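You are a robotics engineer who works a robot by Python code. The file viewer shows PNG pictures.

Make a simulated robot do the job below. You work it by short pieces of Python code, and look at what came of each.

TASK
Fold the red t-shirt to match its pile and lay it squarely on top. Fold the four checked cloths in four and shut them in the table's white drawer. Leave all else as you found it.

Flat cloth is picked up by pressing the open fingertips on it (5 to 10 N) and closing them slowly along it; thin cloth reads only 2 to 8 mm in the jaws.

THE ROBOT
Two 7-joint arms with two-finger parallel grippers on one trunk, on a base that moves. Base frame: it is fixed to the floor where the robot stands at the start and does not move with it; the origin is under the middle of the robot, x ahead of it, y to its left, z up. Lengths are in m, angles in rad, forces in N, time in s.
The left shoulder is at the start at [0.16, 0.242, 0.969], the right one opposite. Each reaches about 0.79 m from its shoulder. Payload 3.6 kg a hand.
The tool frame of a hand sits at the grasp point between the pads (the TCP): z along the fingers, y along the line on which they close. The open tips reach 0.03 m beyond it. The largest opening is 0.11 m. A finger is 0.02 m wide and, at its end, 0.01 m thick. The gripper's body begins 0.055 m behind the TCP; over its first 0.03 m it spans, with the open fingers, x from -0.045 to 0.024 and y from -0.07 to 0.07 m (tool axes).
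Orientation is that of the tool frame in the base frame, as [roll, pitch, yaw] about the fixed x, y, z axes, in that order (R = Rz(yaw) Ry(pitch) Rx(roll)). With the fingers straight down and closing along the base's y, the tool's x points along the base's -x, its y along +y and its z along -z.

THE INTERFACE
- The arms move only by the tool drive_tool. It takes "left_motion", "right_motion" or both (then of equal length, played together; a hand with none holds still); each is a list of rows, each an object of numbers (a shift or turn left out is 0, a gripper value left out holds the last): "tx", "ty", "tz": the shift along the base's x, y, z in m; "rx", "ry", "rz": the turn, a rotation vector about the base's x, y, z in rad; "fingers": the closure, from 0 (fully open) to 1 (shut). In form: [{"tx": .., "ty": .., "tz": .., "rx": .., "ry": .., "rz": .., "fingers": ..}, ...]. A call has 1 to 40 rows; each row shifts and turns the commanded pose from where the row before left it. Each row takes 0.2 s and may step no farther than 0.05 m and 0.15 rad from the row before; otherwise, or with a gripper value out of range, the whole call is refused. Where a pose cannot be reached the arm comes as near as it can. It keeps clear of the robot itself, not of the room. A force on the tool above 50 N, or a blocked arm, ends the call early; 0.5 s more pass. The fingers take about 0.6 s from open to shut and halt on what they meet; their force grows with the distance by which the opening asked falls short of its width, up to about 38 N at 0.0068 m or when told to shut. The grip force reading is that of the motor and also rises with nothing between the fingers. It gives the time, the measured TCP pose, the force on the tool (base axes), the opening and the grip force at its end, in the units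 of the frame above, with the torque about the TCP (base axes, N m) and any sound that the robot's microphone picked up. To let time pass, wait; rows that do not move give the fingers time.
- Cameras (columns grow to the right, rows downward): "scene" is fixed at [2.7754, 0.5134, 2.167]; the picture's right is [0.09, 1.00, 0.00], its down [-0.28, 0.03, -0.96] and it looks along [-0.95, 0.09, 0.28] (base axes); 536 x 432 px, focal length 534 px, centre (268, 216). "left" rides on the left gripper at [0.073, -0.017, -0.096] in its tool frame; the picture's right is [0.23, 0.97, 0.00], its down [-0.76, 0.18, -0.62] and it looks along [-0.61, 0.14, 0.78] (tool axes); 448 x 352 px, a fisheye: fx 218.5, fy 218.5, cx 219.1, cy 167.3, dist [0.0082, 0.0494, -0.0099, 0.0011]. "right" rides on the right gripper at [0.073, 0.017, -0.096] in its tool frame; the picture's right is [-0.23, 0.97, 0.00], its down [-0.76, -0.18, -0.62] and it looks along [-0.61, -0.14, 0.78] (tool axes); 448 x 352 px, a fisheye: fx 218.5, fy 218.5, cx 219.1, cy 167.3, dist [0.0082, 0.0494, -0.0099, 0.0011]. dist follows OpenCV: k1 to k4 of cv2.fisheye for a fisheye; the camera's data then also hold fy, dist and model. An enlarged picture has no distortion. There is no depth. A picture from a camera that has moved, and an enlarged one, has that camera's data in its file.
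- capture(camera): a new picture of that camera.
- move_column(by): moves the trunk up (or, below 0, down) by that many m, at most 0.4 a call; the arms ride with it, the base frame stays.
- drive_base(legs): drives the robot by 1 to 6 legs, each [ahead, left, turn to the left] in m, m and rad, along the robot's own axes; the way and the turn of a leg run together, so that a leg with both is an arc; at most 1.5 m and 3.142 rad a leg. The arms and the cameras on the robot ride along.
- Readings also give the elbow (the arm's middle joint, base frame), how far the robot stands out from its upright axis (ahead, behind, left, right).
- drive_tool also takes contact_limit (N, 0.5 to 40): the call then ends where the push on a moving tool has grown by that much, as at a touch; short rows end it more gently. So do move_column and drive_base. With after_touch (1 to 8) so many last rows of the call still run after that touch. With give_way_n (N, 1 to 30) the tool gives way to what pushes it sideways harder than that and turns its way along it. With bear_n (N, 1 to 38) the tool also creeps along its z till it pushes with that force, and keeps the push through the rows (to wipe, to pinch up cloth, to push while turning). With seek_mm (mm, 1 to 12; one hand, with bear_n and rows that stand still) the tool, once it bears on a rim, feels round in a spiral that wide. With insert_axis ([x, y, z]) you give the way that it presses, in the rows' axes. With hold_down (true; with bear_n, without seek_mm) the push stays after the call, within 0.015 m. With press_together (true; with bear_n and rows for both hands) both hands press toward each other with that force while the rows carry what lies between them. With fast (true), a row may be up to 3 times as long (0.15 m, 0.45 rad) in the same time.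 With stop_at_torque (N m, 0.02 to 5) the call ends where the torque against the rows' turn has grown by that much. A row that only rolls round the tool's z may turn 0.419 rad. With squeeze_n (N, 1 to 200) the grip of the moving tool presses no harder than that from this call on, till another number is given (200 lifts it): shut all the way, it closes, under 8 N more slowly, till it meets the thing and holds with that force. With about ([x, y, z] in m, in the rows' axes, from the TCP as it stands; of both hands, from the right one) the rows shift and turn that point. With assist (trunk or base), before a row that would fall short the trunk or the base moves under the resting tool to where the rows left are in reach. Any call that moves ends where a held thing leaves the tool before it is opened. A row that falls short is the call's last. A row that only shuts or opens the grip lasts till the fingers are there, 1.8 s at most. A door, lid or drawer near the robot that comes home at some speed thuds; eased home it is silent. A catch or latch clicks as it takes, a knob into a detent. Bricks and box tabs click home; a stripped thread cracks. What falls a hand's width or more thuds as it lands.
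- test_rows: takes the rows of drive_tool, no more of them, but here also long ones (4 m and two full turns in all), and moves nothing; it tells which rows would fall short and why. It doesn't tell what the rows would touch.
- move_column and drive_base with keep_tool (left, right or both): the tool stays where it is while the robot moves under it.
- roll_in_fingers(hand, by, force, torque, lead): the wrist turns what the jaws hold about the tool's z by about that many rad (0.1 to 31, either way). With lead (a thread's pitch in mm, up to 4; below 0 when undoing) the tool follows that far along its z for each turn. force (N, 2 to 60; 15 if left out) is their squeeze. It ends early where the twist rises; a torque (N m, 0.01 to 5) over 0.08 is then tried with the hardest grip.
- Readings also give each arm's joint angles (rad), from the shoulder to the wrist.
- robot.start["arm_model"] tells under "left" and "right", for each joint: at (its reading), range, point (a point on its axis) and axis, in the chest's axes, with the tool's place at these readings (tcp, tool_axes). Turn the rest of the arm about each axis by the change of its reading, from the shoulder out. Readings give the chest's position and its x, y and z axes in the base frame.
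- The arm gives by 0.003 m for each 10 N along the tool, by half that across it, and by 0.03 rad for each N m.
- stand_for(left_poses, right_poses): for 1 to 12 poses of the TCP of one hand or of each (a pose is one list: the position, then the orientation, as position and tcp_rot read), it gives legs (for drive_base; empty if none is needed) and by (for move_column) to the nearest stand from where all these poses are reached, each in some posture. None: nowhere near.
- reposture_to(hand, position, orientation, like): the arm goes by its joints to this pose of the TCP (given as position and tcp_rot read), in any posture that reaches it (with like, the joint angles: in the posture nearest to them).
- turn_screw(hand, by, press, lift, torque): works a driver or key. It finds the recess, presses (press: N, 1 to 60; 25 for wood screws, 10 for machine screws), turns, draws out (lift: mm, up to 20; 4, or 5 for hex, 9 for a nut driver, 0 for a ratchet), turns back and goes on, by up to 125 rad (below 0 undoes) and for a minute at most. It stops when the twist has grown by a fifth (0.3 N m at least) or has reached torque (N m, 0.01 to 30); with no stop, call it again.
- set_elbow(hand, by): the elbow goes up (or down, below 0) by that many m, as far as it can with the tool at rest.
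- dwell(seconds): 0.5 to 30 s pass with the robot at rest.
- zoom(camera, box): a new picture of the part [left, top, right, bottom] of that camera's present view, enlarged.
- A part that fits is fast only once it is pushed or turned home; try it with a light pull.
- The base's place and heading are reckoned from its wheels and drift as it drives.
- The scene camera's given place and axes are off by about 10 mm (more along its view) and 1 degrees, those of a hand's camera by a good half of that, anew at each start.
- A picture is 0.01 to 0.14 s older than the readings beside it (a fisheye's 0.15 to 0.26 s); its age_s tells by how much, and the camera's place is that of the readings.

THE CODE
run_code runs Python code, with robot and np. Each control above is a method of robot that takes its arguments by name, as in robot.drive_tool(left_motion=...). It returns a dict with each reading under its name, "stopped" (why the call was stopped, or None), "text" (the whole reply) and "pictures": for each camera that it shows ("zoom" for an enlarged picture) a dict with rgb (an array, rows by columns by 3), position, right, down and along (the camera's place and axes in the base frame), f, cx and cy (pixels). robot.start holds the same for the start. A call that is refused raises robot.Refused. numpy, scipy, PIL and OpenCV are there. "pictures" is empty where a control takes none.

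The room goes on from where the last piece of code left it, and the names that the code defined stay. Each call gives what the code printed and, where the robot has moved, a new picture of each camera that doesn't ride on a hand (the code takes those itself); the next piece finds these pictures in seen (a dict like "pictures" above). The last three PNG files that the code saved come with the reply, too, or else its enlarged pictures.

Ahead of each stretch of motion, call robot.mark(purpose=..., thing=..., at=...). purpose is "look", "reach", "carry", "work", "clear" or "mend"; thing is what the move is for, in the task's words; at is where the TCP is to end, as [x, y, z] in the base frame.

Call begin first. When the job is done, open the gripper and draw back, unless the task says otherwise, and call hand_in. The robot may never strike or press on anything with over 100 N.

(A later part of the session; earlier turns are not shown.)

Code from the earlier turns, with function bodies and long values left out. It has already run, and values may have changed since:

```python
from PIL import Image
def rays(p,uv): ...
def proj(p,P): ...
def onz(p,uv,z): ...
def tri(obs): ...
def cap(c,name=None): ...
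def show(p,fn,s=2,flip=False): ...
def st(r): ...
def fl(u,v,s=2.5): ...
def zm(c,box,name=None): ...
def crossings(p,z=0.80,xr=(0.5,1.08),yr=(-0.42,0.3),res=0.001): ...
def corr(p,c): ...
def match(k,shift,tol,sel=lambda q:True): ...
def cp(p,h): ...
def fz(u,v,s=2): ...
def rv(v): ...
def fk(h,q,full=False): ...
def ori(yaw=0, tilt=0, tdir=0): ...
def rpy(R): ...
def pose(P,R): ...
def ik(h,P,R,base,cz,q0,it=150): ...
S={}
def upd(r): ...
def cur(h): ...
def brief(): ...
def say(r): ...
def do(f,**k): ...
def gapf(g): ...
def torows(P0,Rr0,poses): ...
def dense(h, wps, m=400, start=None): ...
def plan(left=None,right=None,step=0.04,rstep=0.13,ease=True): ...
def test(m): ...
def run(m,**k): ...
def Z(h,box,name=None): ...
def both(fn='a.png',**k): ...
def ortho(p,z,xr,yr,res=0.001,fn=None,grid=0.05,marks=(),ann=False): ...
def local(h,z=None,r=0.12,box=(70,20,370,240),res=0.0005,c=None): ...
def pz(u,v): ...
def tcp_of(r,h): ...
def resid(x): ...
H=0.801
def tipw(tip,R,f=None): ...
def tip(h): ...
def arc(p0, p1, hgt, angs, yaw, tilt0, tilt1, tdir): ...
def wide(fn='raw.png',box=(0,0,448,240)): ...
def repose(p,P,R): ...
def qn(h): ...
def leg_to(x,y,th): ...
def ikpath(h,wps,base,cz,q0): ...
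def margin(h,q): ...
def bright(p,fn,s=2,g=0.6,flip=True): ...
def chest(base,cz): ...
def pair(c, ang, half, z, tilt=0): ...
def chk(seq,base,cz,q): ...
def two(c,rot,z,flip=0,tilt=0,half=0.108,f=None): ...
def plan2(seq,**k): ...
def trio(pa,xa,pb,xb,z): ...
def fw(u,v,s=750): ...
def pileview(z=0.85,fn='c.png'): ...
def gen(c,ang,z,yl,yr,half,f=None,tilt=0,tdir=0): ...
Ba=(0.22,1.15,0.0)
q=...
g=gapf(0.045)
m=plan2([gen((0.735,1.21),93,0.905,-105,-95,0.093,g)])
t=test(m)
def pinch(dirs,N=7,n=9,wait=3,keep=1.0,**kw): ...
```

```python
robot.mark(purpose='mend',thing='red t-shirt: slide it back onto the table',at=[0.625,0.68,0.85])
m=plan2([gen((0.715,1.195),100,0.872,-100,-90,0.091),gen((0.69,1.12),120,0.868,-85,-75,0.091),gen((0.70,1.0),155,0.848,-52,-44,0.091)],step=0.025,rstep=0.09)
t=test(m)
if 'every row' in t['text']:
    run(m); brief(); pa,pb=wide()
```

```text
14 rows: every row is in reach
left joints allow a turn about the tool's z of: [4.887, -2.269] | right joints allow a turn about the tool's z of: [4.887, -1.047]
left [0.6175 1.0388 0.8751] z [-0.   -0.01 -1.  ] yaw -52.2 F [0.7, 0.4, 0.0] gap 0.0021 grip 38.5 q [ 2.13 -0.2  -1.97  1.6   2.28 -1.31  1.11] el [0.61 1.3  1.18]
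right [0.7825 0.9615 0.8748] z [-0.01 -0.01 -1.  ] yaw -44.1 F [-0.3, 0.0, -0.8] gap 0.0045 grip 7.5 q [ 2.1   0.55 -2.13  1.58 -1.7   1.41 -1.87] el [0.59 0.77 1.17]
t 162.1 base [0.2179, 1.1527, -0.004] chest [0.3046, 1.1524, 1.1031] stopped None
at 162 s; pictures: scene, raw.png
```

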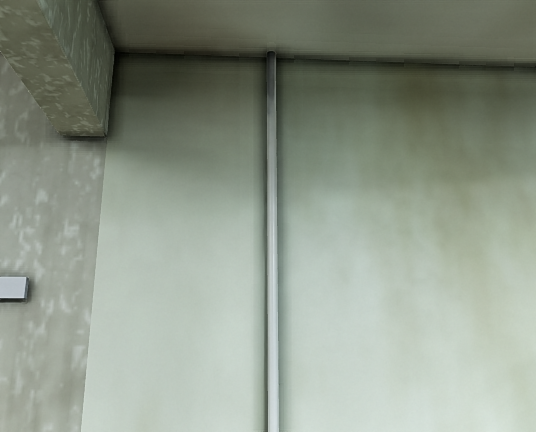

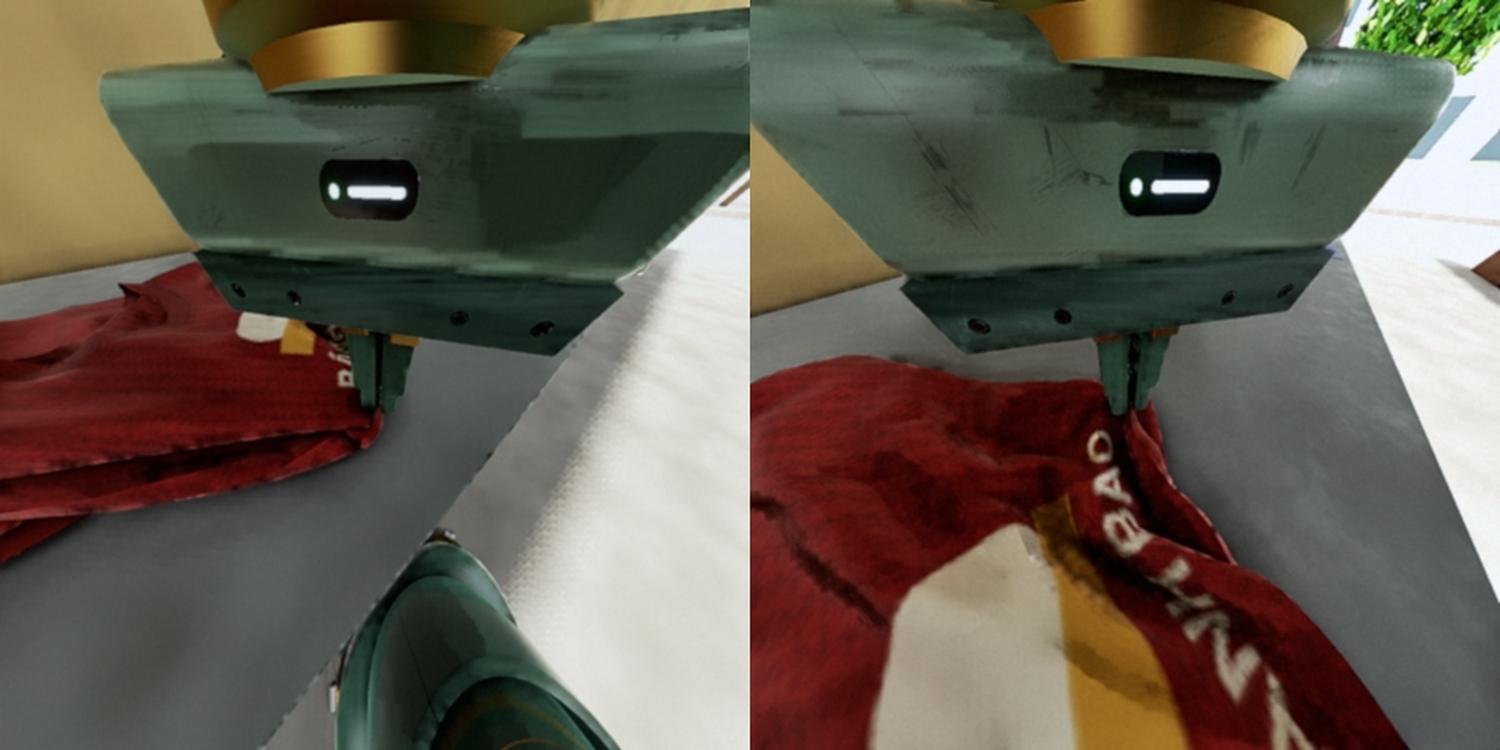

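```python
do('drive_base',legs=[leg_to(0.245,0.62,0.42)]); brief()
pa,pb=wide()
def tv(pa,pb,z,xr,yr,fn='c.png',res=0.001,g=0.7,grid=0.05):
    ims=[ortho(p,z,xr,yr,res,None,grid,ann=True) for p in(pa,pb) if p is not None]
    im=np.hstack(ims) if ims[0].shape[1]<=ims[0].shape[0]*1.3 else np.vstack(ims)
    Image.fromarray((255*(im/255.)**g).astype(np.uint8)).save(fn)
tv(pa,pb,H+0.015,(0.5,1.15),(0.55,1.2))
```

```text
left [0.655  0.6961 0.8747] z [ 0. -0. -1.] yaw -26.6 F [0.1, 0.1, 0.0] gap 0.0021 grip 38.7 q [ 2.13 -0.2  -1.97  1.6   2.28 -1.31  1.11] el [0.53 0.93 1.18]
right [0.8374 0.698  0.875 ] z [-0.   -0.01 -1.  ] yaw -18.5 F [0.2, 0.2, -0.8] gap 0.0045 grip 8.0 q [ 2.1   0.55 -2.13  1.58 -1.7   1.41 -1.87] el [0.75 0.44 1.17]
t 165.8 base [0.2489, 0.6239, 0.446] chest [0.3241, 0.6629, 1.1031] stopped None
at 166 s; pictures: scene, raw.png, c.png
```

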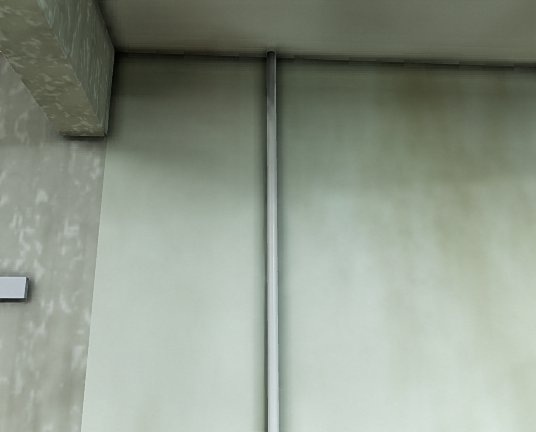

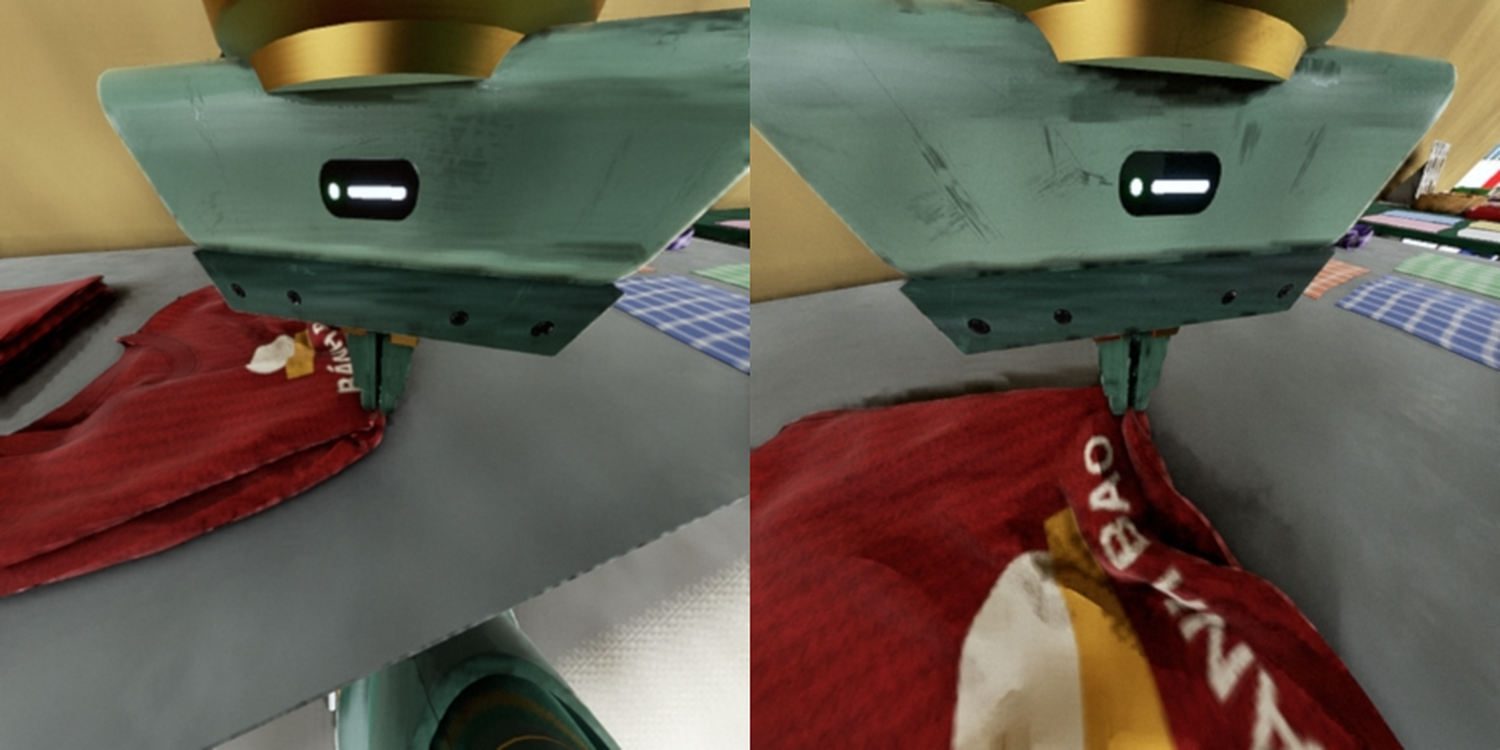

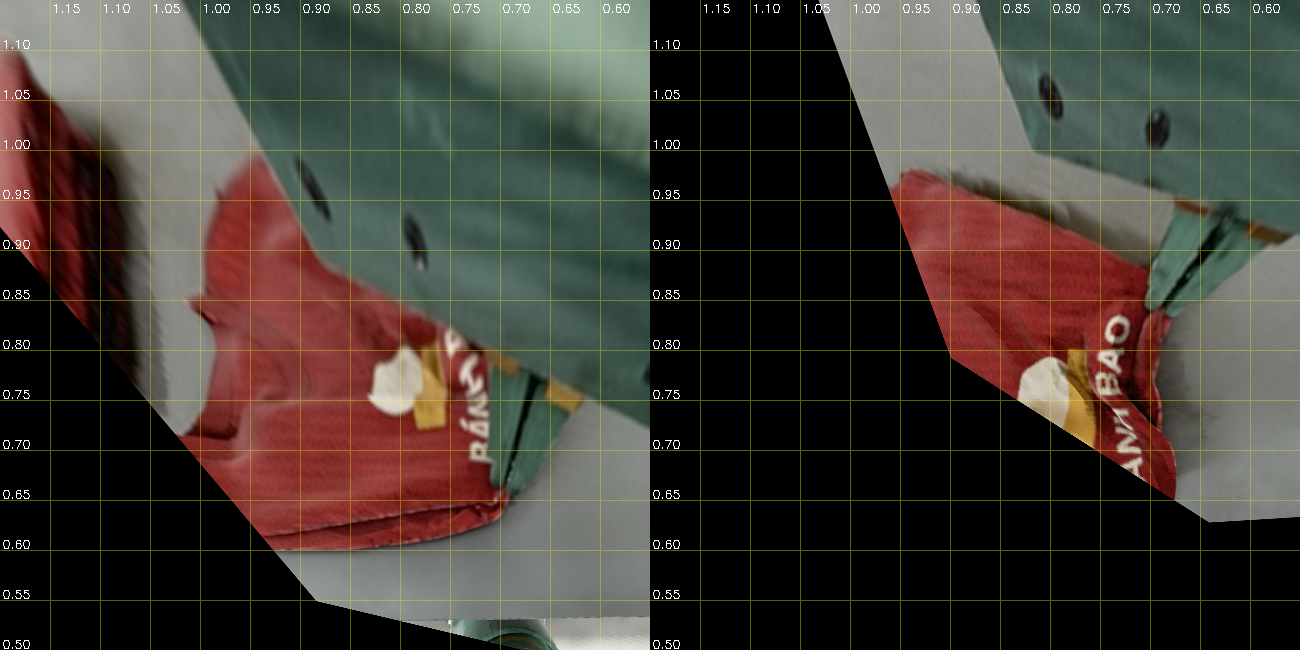

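```python
g=gapf(0.04)
robot.mark(purpose='mend',thing='red t-shirt: reach its shoulders',at=[0.665,0.985,0.85])
PL,PR=tip('left'),tip('right'); RL,RR=cur('left')[1],cur('right')[1]
m=plan(left=[tipw([PL[0],PL[1],H+0.028],RL,1.0),tipw([PL[0],PL[1],H+0.028],RL,g),tipw([PL[0],PL[1],H+0.09],ori(-45),g),tipw([0.665,0.68,H+0.19],ori(-90),g)],
       right=[tipw([PR[0],PR[1],H+0.028],RR,1.0),tipw([PR[0],PR[1],H+0.028],RR,g),tipw([PR[0]+0.01,PR[1],H+0.09],ori(-40),g),tipw([0.89,0.68,H+0.19],ori(-90),g)])
t=test(m)
if 'every row' in t['text']:
    run(m,squeeze_n=200); bx,by,bt=S['robot x, y, heading']
    do('drive_base',legs=[leg_to(bx,by+0.3,bt)]); brief()
    pa=Z('left',(30,0,420,230)); pb=Z('right',(30,0,420,230))
    tv(pa,pb,H+0.015,(0.5,1.1),(0.6,1.15),res=0.0008)
    bright(pa,'a.png',g=0.7)
```

```text
13 rows: every row is in reach
left joints allow a turn about the tool's z of: [3.84, -3.142] | right joints allow a turn about the tool's z of: [4.014, -1.92]
left [0.6673 0.9785 1.0209] z [-0. -0. -1.] yaw -89.8 F [0.2, 0.3, -0.4] gap 0.0402 grip 0.0 q [ 2.19 -0.18 -1.59  1.44  2.55 -1.86  0.19] el [0.53 1.23 1.21]
right [0.8925 0.9774 1.0212] z [-0.  0. -1.] yaw -89.8 F [-0.4, -0.1, -0.6] gap 0.0403 grip 0.0 q [ 2.33  0.54 -2.09  1.31 -1.63  1.78 -1.05] el [0.73 0.73 1.23]
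t 176.7 base [0.2509, 0.9259, 0.443] chest [0.3263, 0.9618, 1.1031] stopped None
at 177 s; pictures: scene, c.png, a.png
```

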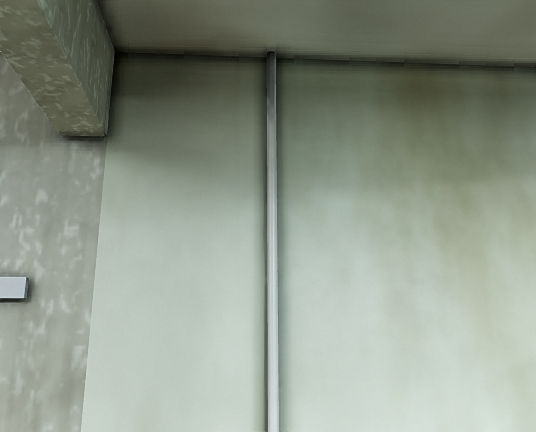

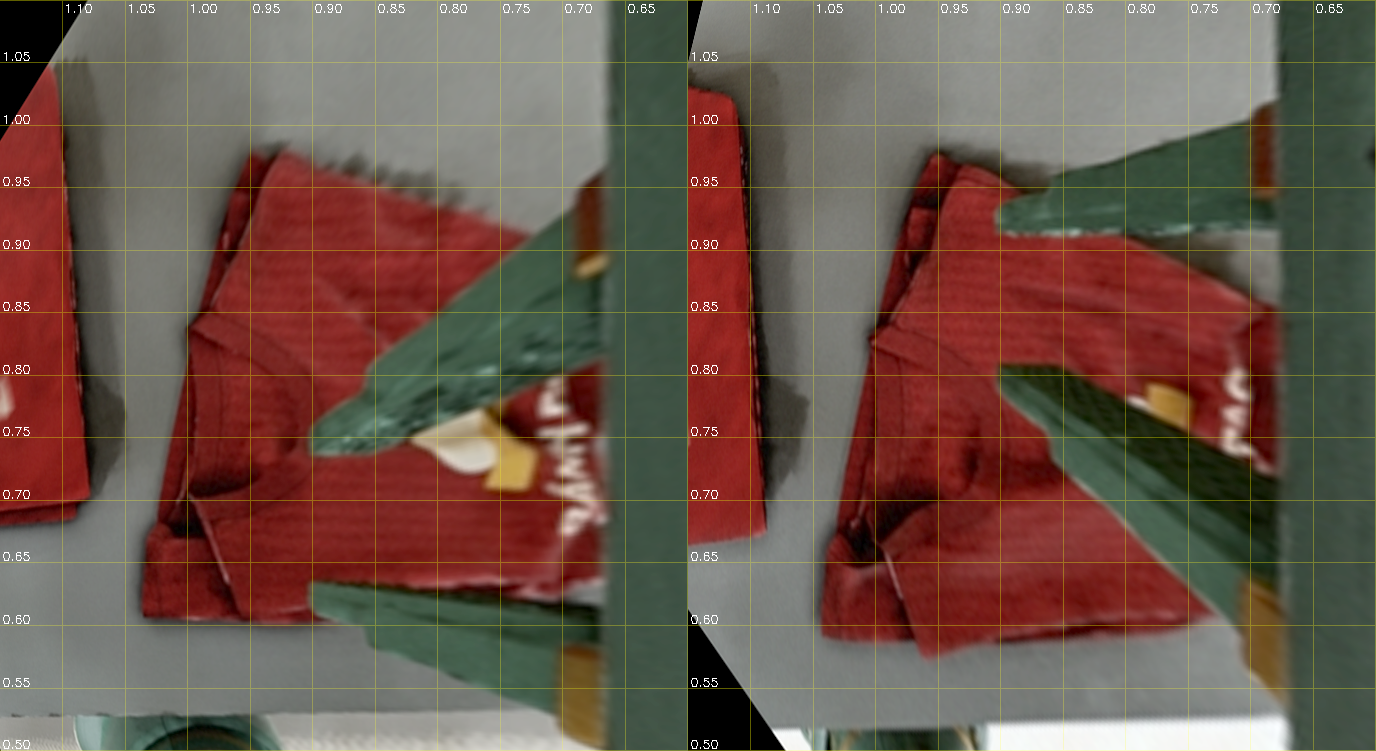

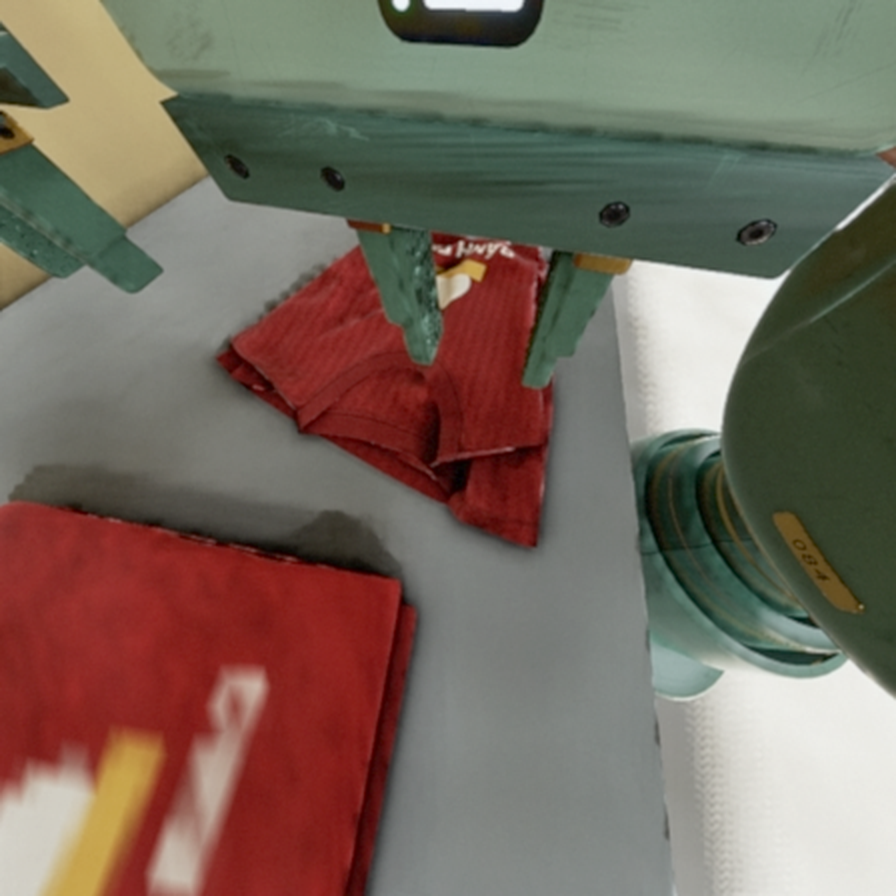

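```python
m=plan(left=[tipw([0.648,0.958,H+0.05],ori(-80)),tipw([0.648,0.958,H+0.018],ori(-80))],right=[tipw([0.922,0.932,H+0.05],ori(-110)),tipw([0.922,0.932,H+0.018],ori(-110))])
t=test(m)
if 'every row' in t['text']:
    run(m); brief(); both('b.png',z=H+0.015,r=0.1,res=0.0004)
```

```text
6 rows: every row is in reach
left joints allow a turn about the tool's z of: [3.665, -2.967] | right joints allow a turn about the tool's z of: [3.665, -2.269]
left [0.6482 0.957  0.8488] z [-0.  0. -1.] yaw -80.2 F [0.3, -0.3, 0.4] gap 0.0402 grip 0.1 q [ 1.89 -0.26 -1.83  1.53  2.12 -1.54  0.37] el [0.55 1.22 1.12]
right [0.9218 0.9322 0.8493] z [ 0. -0. -1.] yaw -109.7 F [0.1, -0.6, -0.2] gap 0.0403 grip 0.0 q [ 1.99  0.65 -2.1   1.32 -1.73  1.44 -0.61] el [0.76 0.71 1.13]
t 179.1 base [0.2509, 0.9256, 0.443] chest [0.3264, 0.9615, 1.103] stopped None
at 179 s; pictures: scene, b.png, raw.png
```

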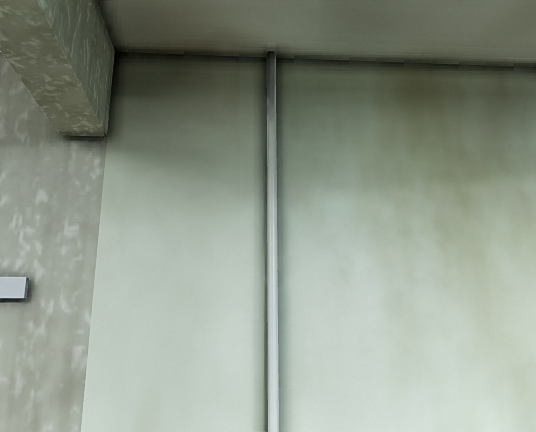

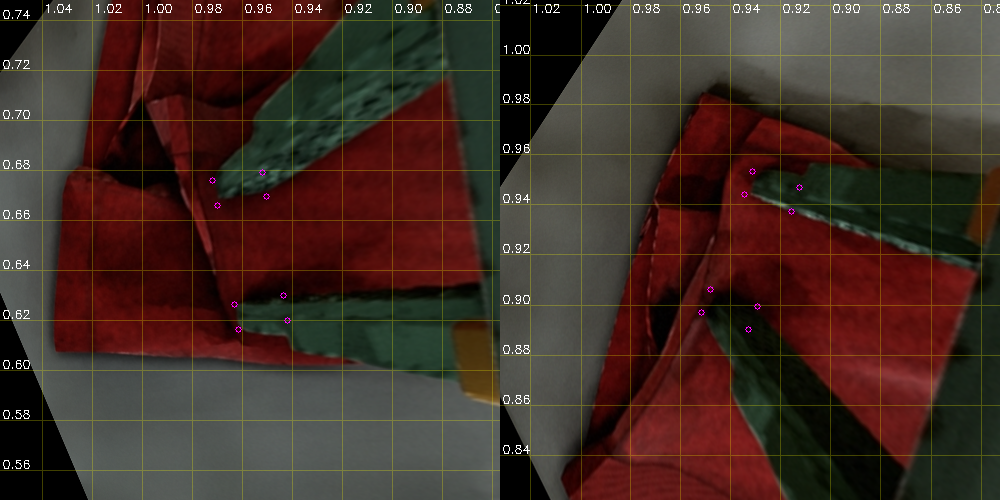

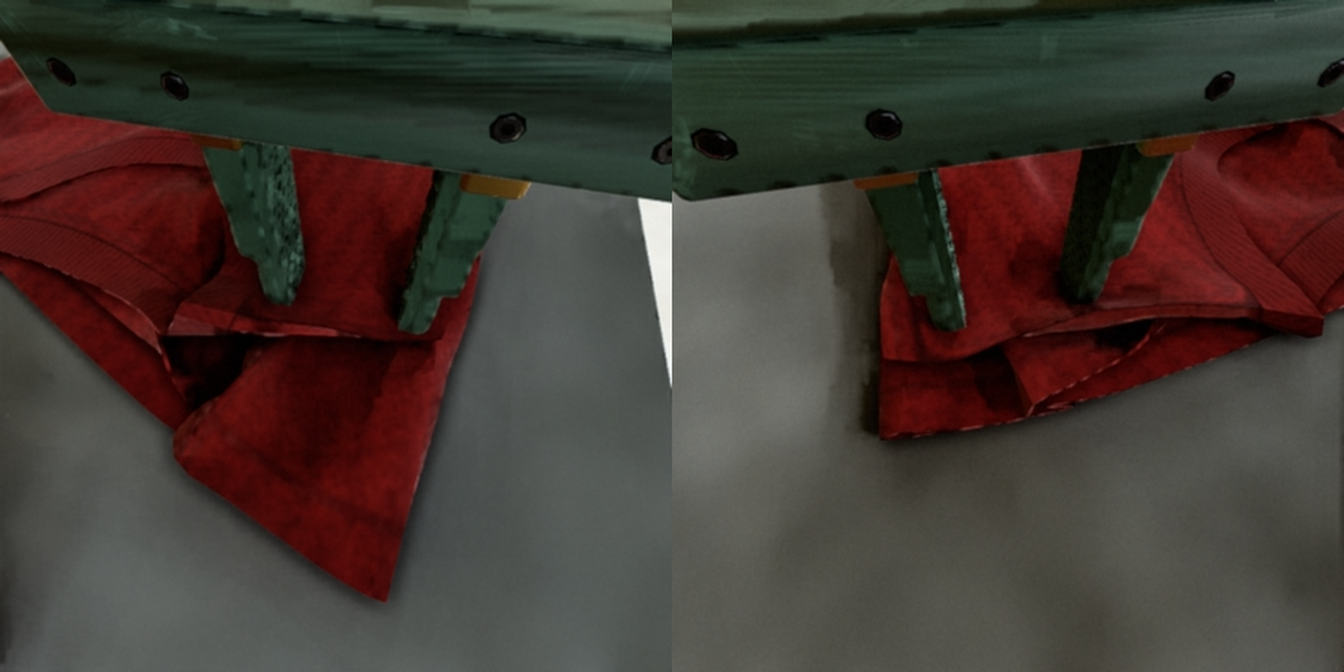

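```python
def pinch(dirs,N=7,n=8,wait=3,keep=1.0,last=0.012,**kw):
    mo={}
    for h,d in dirs.items():
        g0=S[h+'_finger_gap']; rows=[{} for _ in range(wait)]
        d=np.zeros(2) if d is None else np.array(d,float)*keep*(g0-0.004)/2/n
        for i in range(n): rows.append({'tx':float(d[0]),'ty':float(d[1]),'fingers':gapf(g0*(1-(i+1)/n))})
        rows+=[{'fingers':1.0},{'fingers':1.0}]
        mo[h+'_motion']=rows
    r=do('drive_tool',**mo,bear_n=N,**kw)
    if r['stopped'] and 'left the tool' in r['stopped']:
        r=do('drive_tool',**{h+'_motion':[{'fingers':1.0},{}] for h in dirs},bear_n=N)
    return r
pinch({'left':(0.98,0.17),'right':(-0.94,0.34)},N=5,keep=0.7); brief()
robot.mark(purpose='mend',thing='red t-shirt: open the top half',at=[0.62,0.38,0.85])
PL,PR=tip('left'),tip('right')
m=plan(left=[tipw(PL+[0,-0.012,0.04],ori(-82)),tipw(PL+[-0.005,-0.085,0.125],ori(-86,5,90))],right=[tipw(PR+[0,-0.012,0.04],ori(-108)),tipw(PR+[-0.005,-0.078,0.125],ori(-104,5,90))],step=0.03)
t=test(m)
if 'every row' in t['text']:
    run(m); brief(); wide(box=(40,0,410,240))
```

```text
left joints allow a turn about the tool's z of: [3.665, -2.967] | right joints allow a turn about the tool's z of: [3.665, -2.443]
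left [0.6601 0.9589 0.8413] z [-0.  0. -1.] yaw -80.2 F [-1.0, -0.3, 4.2] gap 0.005 grip 5.8 q [ 1.86 -0.26 -1.84  1.47  2.11 -1.55  0.32] el [0.55 1.22 1.11]
right [0.9103 0.937  0.8424] z [ 0. -0. -1.] yaw -110.1 F [1.2, -0.8, 4.8] gap 0.0058 grip 6.2 q [ 1.98  0.65 -2.09  1.36 -1.74  1.42 -0.55] el [0.76 0.71 1.13]
t 182.0 base [0.2509, 0.9256, 0.443] chest [0.3257, 0.961, 1.103] stopped None
7 rows: left hand would fall short: row 5, 6, 7 (row 5: joint 2 at its end (1 is at the shoulder); short by 0.014 m and 0.017 rad; no clear posture reaches the last pose from here; it does with the base -0.071 m ahead and -0.071 to the left; it does with the tool turned by [-0.175, -0.192, -0.017] rad about the base axes; with assist the robot looks for a place from which the rows are in reach)
at 182 s; pictures: scene
```

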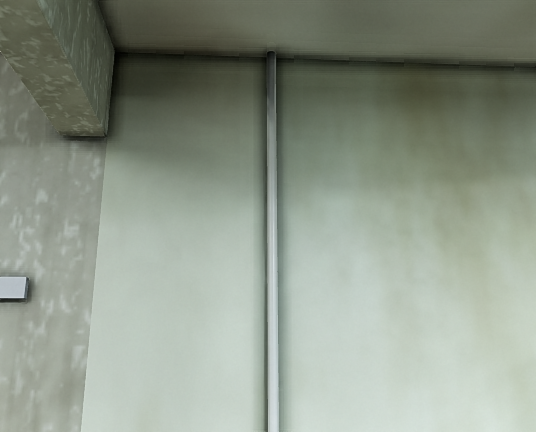

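```python
m=plan(left=[tipw(PL+[0,-0.008,0.04],ori(-82)),tipw(PL+[-0.003,-0.04,0.12],ori(-86))],right=[tipw(PR+[0,-0.008,0.04],ori(-108)),tipw(PR+[-0.003,-0.036,0.12],ori(-104))],step=0.03)
t=test(m)
if 'every row' in t['text']:
    run(m); brief(); wide(box=(40,0,410,240))
```

```text
6 rows: every row is in reach
left joints allow a turn about the tool's z of: [3.665, -2.967] | right joints allow a turn about the tool's z of: [3.84, -2.094]
left [0.6582 0.9201 0.9594] z [ 0. -0. -1.] yaw -85.6 F [0.7, -0.2, -0.3] gap 0.005 grip 5.5 q [ 2.09 -0.35 -1.65  1.39  2.4  -1.74  0.3 ] el [0.54 1.18 1.18]
right [0.9072 0.9008 0.9592] z [ 0.  0. -1.] yaw -103.9 F [-0.1, 0.5, -0.2] gap 0.0054 grip 5.3 q [ 2.26  0.76 -2.11  1.47 -1.73  1.67 -0.8 ] el [0.73 0.67 1.19]
t 183.7 base [0.2509, 0.9256, 0.443] chest [0.3268, 0.9613, 1.103] stopped None
at 184 s; pictures: scene, raw.png
```

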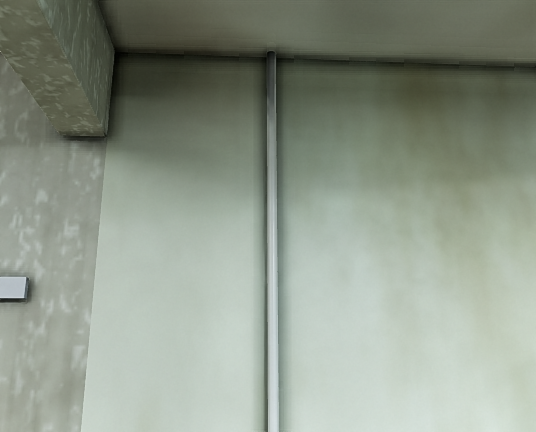

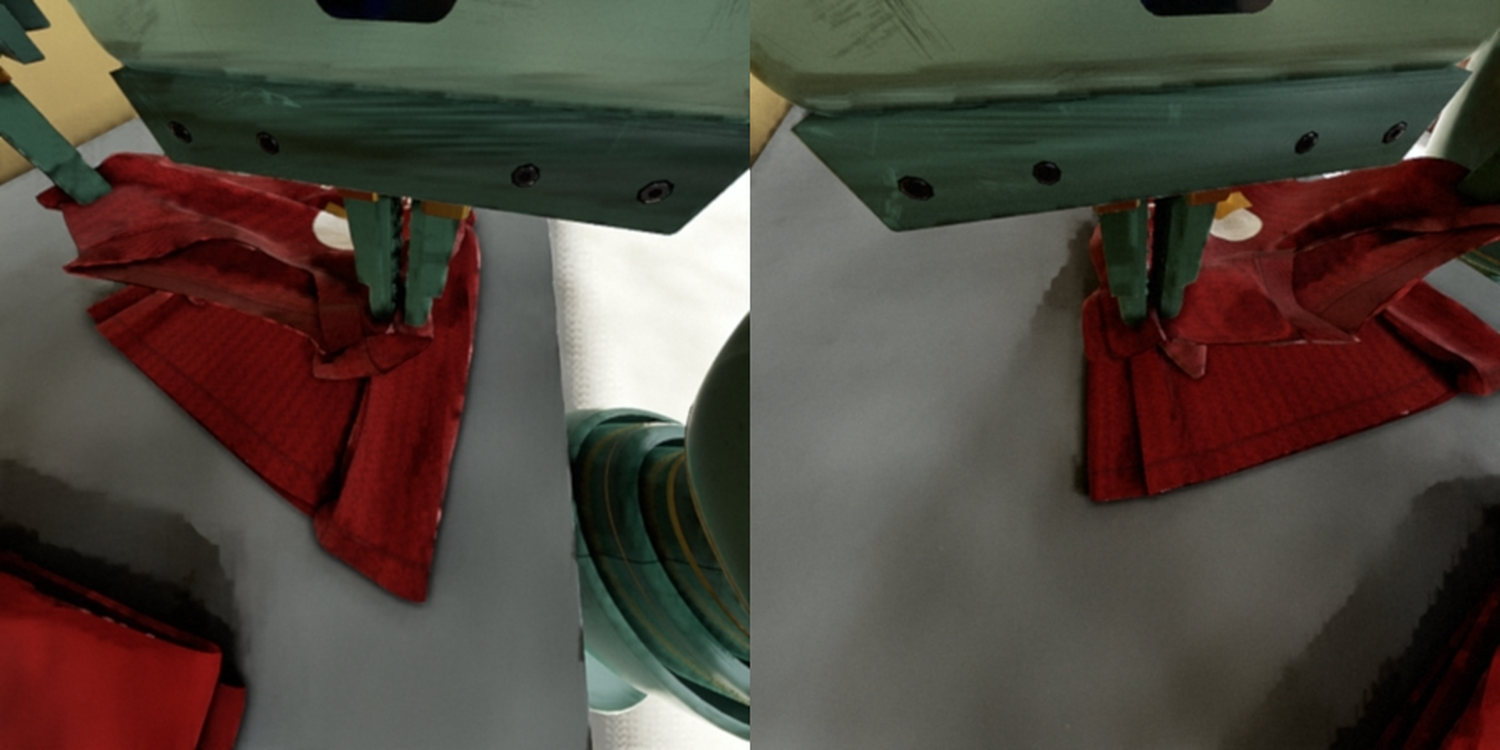

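```python
bx,by,bt=S['robot x, y, heading']
do('drive_base',legs=[leg_to(bx-0.03,by-0.52,bt)])
bx,by,bt=S['robot x, y, heading']
do('drive_base',legs=[leg_to(bx+0.02,by+0.0,0.12)],keep_tool='both'); brief()
PL,PR=tip('left'),tip('right')
m=plan(left=[tipw([PL[0],PL[1]-0.03,H+0.07],ori(-90,20,90)),tipw([PL[0]-0.002,PL[1]-0.05,H+0.018],ori(-92,35,90))],right=[tipw([PR[0],PR[1]-0.03,H+0.07],ori(-96,20,90)),tipw([PR[0]-0.002,PR[1]-0.045,H+0.018],ori(-90,35,90))],step=0.03)
t=test(m)
if 'every row' in t['text']:
    run(m); brief(); pa,pb=wide(); tv(pa,pb,H+0.006,(0.5,1.1),(0.25,1.1))
```

```text
left [0.6251 0.4081 0.9593] z [ 0. -0. -1.] yaw -86.1 F [0.5, -0.1, -0.3] gap 0.005 grip 6.1 q [ 2.16  0.07 -1.73  1.85  2.36 -1.61  0.59] el [0.61 0.69 1.2 ]
right [0.8743 0.3887 0.9596] z [ 0.    0.01 -1.  ] yaw -104.4 F [-0.1, 0.2, -0.7] gap 0.0054 grip 5.7 q [ 2.11  0.21 -1.99  1.07 -1.65  1.7  -0.96] el [0.67 0.18 1.18]
t 191.5 base [0.2361, 0.4155, 0.111] chest [0.3217, 0.4252, 1.1032] stopped None
7 rows: left hand would fall short: row 6, 7 (row 6: joint 2 at its end (1 is at the shoulder); short by 0.018 m and 0.07 rad; no clear posture reaches the last pose from here; it does with the base -0.071 m ahead and -0.071 to the left; it does with the tool turned by [-0.192, -0.14, -0.105] rad about the base axes; with assist the robot looks for a place from which the rows are in reach)
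at 191 s; pictures: scene
```

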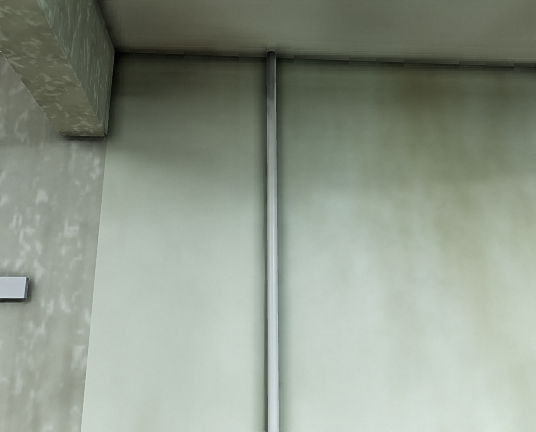

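```python
m=plan(left=[tipw([PL[0],PL[1]-0.03,H+0.07],ori(-90,10,90)),tipw([PL[0]-0.002,PL[1]-0.05,H+0.016],ori(-92,18,90))],right=[tipw([PR[0],PR[1]-0.03,H+0.07],ori(-96,20,90)),tipw([PR[0]-0.002,PR[1]-0.045,H+0.018],ori(-90,33,90))],step=0.03)
t=test(m)
if 'every row' in t['text']:
    run(m); brief(); pa,pb=wide(); tv(pa,pb,H+0.006,(0.5,1.1),(0.25,1.1))
```

```text
6 rows: every row is in reach
left joints allow a turn about the tool's z of: [4.189, -2.443] | right joints allow a turn about the tool's z of: [4.363, -1.571]
left [0.6228 0.3483 0.846 ] z [-0.    0.31 -0.95] yaw -92.0 F [0.7, 0.1, 1.9] gap 0.005 grip 5.4 q [ 1.92 -0.37 -1.91  1.41  2.35 -1.86  0.6 ] el [0.61 0.56 1.12]
right [0.872  0.3272 0.8462] z [-0.    0.55 -0.84] yaw -90.1 F [-0.5, 0.3, 4.7] gap 0.0054 grip 4.8 q [ 1.7   0.65 -1.7   1.29 -1.43  1.17 -1.33] el [0.65 0.05 1.07]
t 193.6 base [0.236, 0.4155, 0.112] chest [0.3205, 0.4249, 1.1039] stopped None
at 194 s; pictures: scene, raw.png, c.png
```

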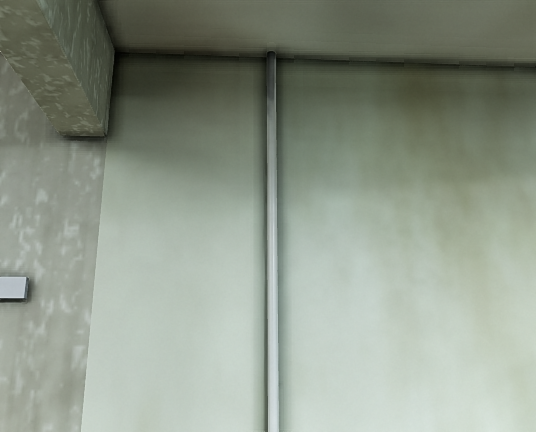

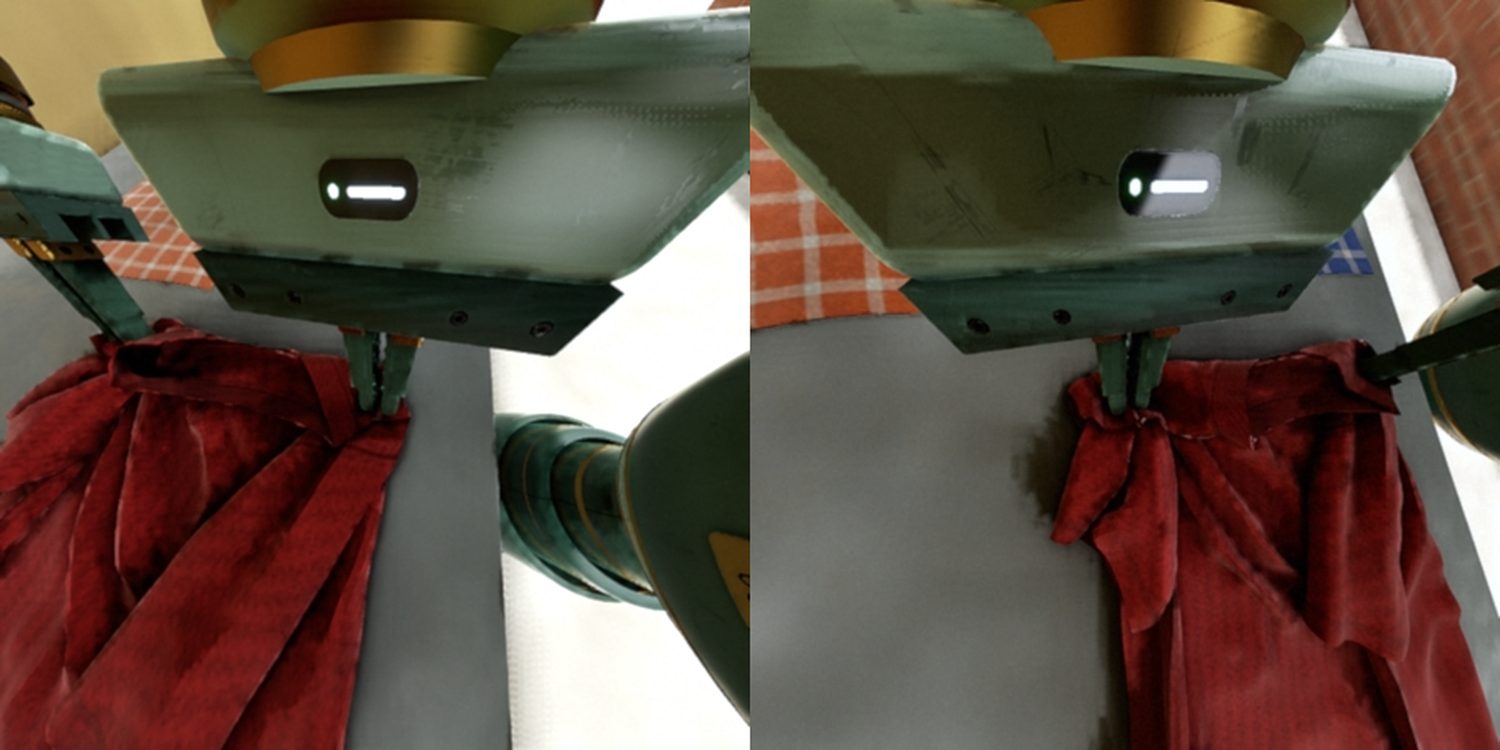

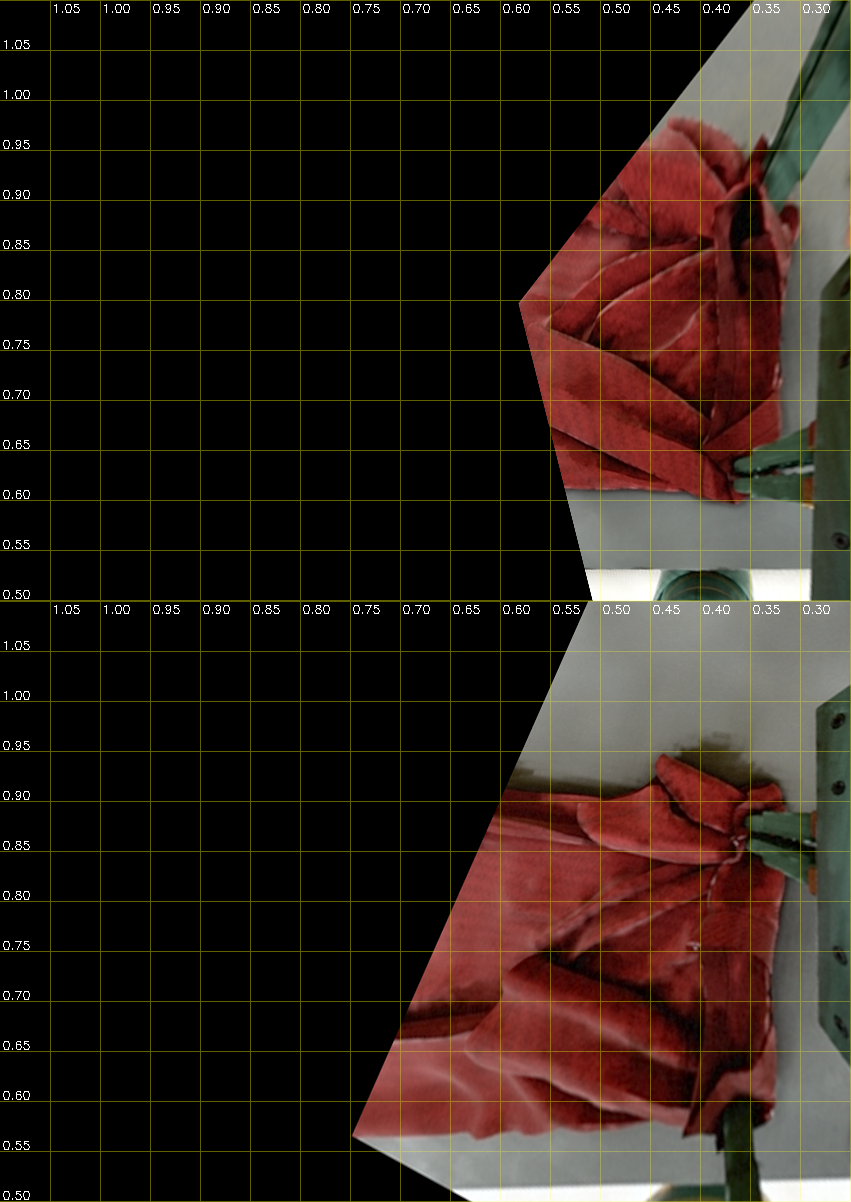

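```python
g=gapf(0.042)
PL,PR=tip('left'),tip('right'); RL,RR=cur('left')[1],cur('right')[1]
m=plan(left=[tipw(PL+[0,0,0.006],RL,g),tipw(PL+[0,-0.005,0.05],ori(-92,8,90),g),tipw([0.68,0.52,H+0.2],ori(-90),g),tipw([0.72,0.70,H+0.28],ori(-90),g)],
       right=[tipw(PR+[0,0,0.006],RR,g),tipw(PR+[0,-0.025,0.05],ori(-90,22,90),g),tipw([0.83,0.29,H+0.2],ori(-90),g),tipw([0.76,0.28,H+0.28],ori(-90),g)])
t=test(m)
if 'every row' in t['text']:
    run(m); do('drive_base',legs=[leg_to(0.24,0.70,0.0)]); brief()
    pa=Z('left',(40,0,400,230)); pb=Z('right',(40,0,400,230))
    tv(pa,pb,H+0.008,(0.5,1.1),(0.25,1.1),res=0.0008)
    bright(pb,'a.png',g=0.7)
```

```text
15 rows: every row is in reach
left joints allow a turn about the tool's z of: [3.142, -3.316] | right joints allow a turn about the tool's z of: [4.189, -1.745]
left [0.7511 0.9266 1.1106] z [-0.  0. -1.] yaw -96.4 F [0.3, -0.3, -0.1] gap 0.0418 grip 0.0 q [ 2.3   0.74 -1.63  1.62  2.8  -2.3   0.08] el [0.56 1.13 1.22]
right [0.7438 0.5044 1.1085] z [ 0. -0. -1.] yaw -96.2 F [-0.2, -0.2, -0.5] gap 0.0424 grip 0.1 q [ 2.52  0.64 -1.94  1.66 -1.67  1.99 -1.2 ] el [0.55 0.29 1.27]
t 205.6 base [0.2414, 0.6995, -0.005] chest [0.3239, 0.6975, 1.1043] stopped None
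at 206 s; pictures: scene, c.png, a.png
```

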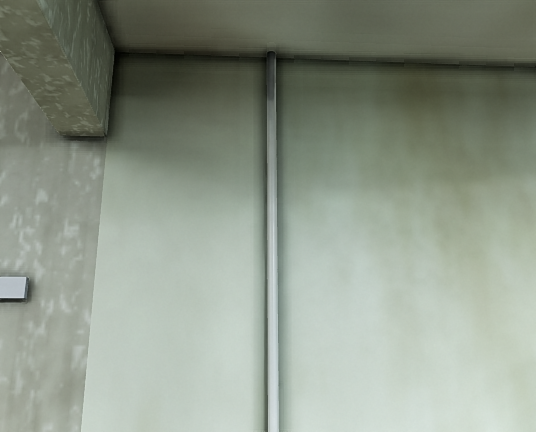

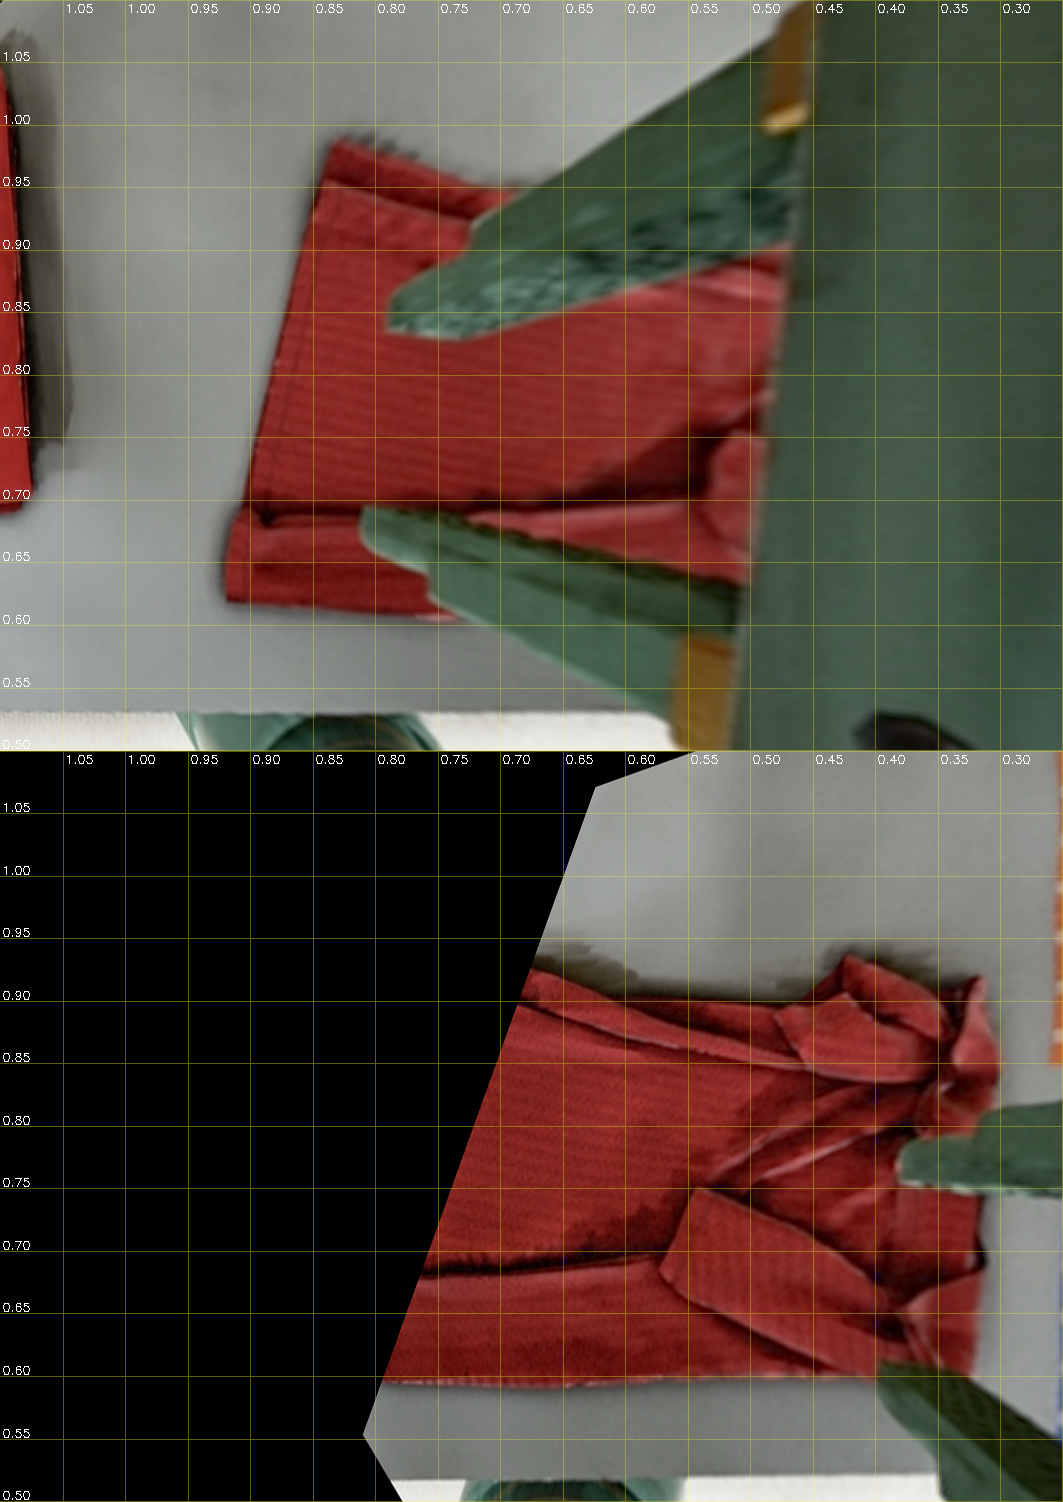

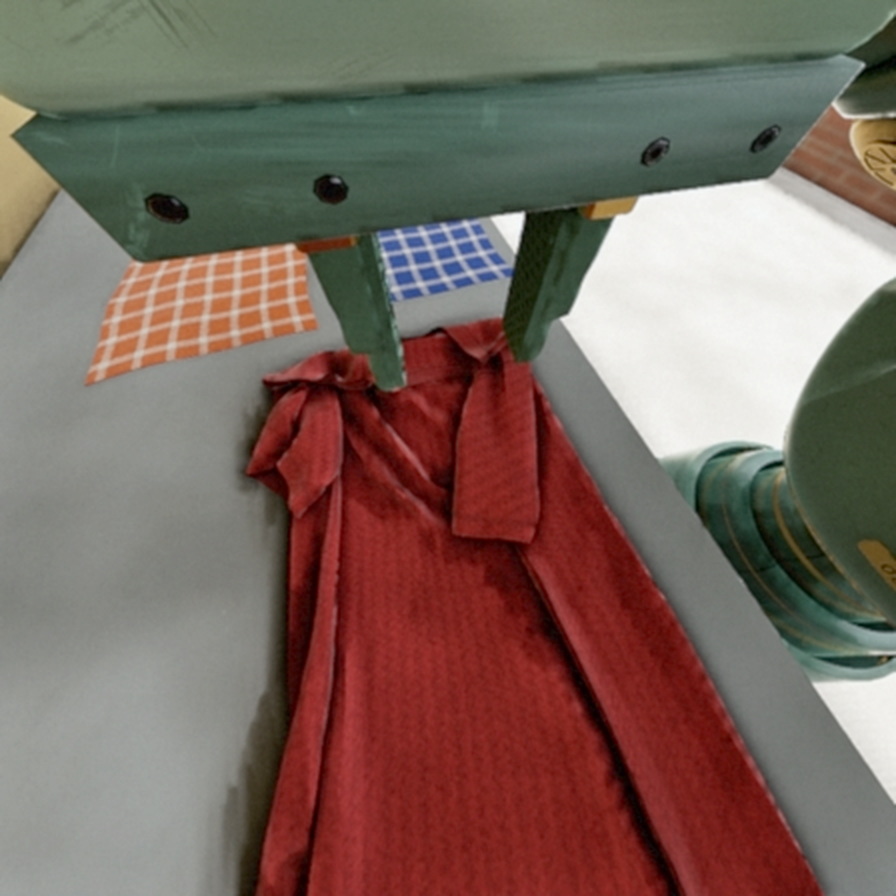

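```python
b=Z('right',(215,80,325,190)); bright(b,'a.png',g=0.6)
c=Z('right',(140,70,250,180)); bright(c,'b.png',g=0.6)
d=Z('right',(150,40,320,200)); tv(d,None,H+0.012,(0.55,1.0),(0.27,0.65),res=0.0005,g=0.6)
```

```text
at 206 s; pictures: a.png, b.png, c.png
```

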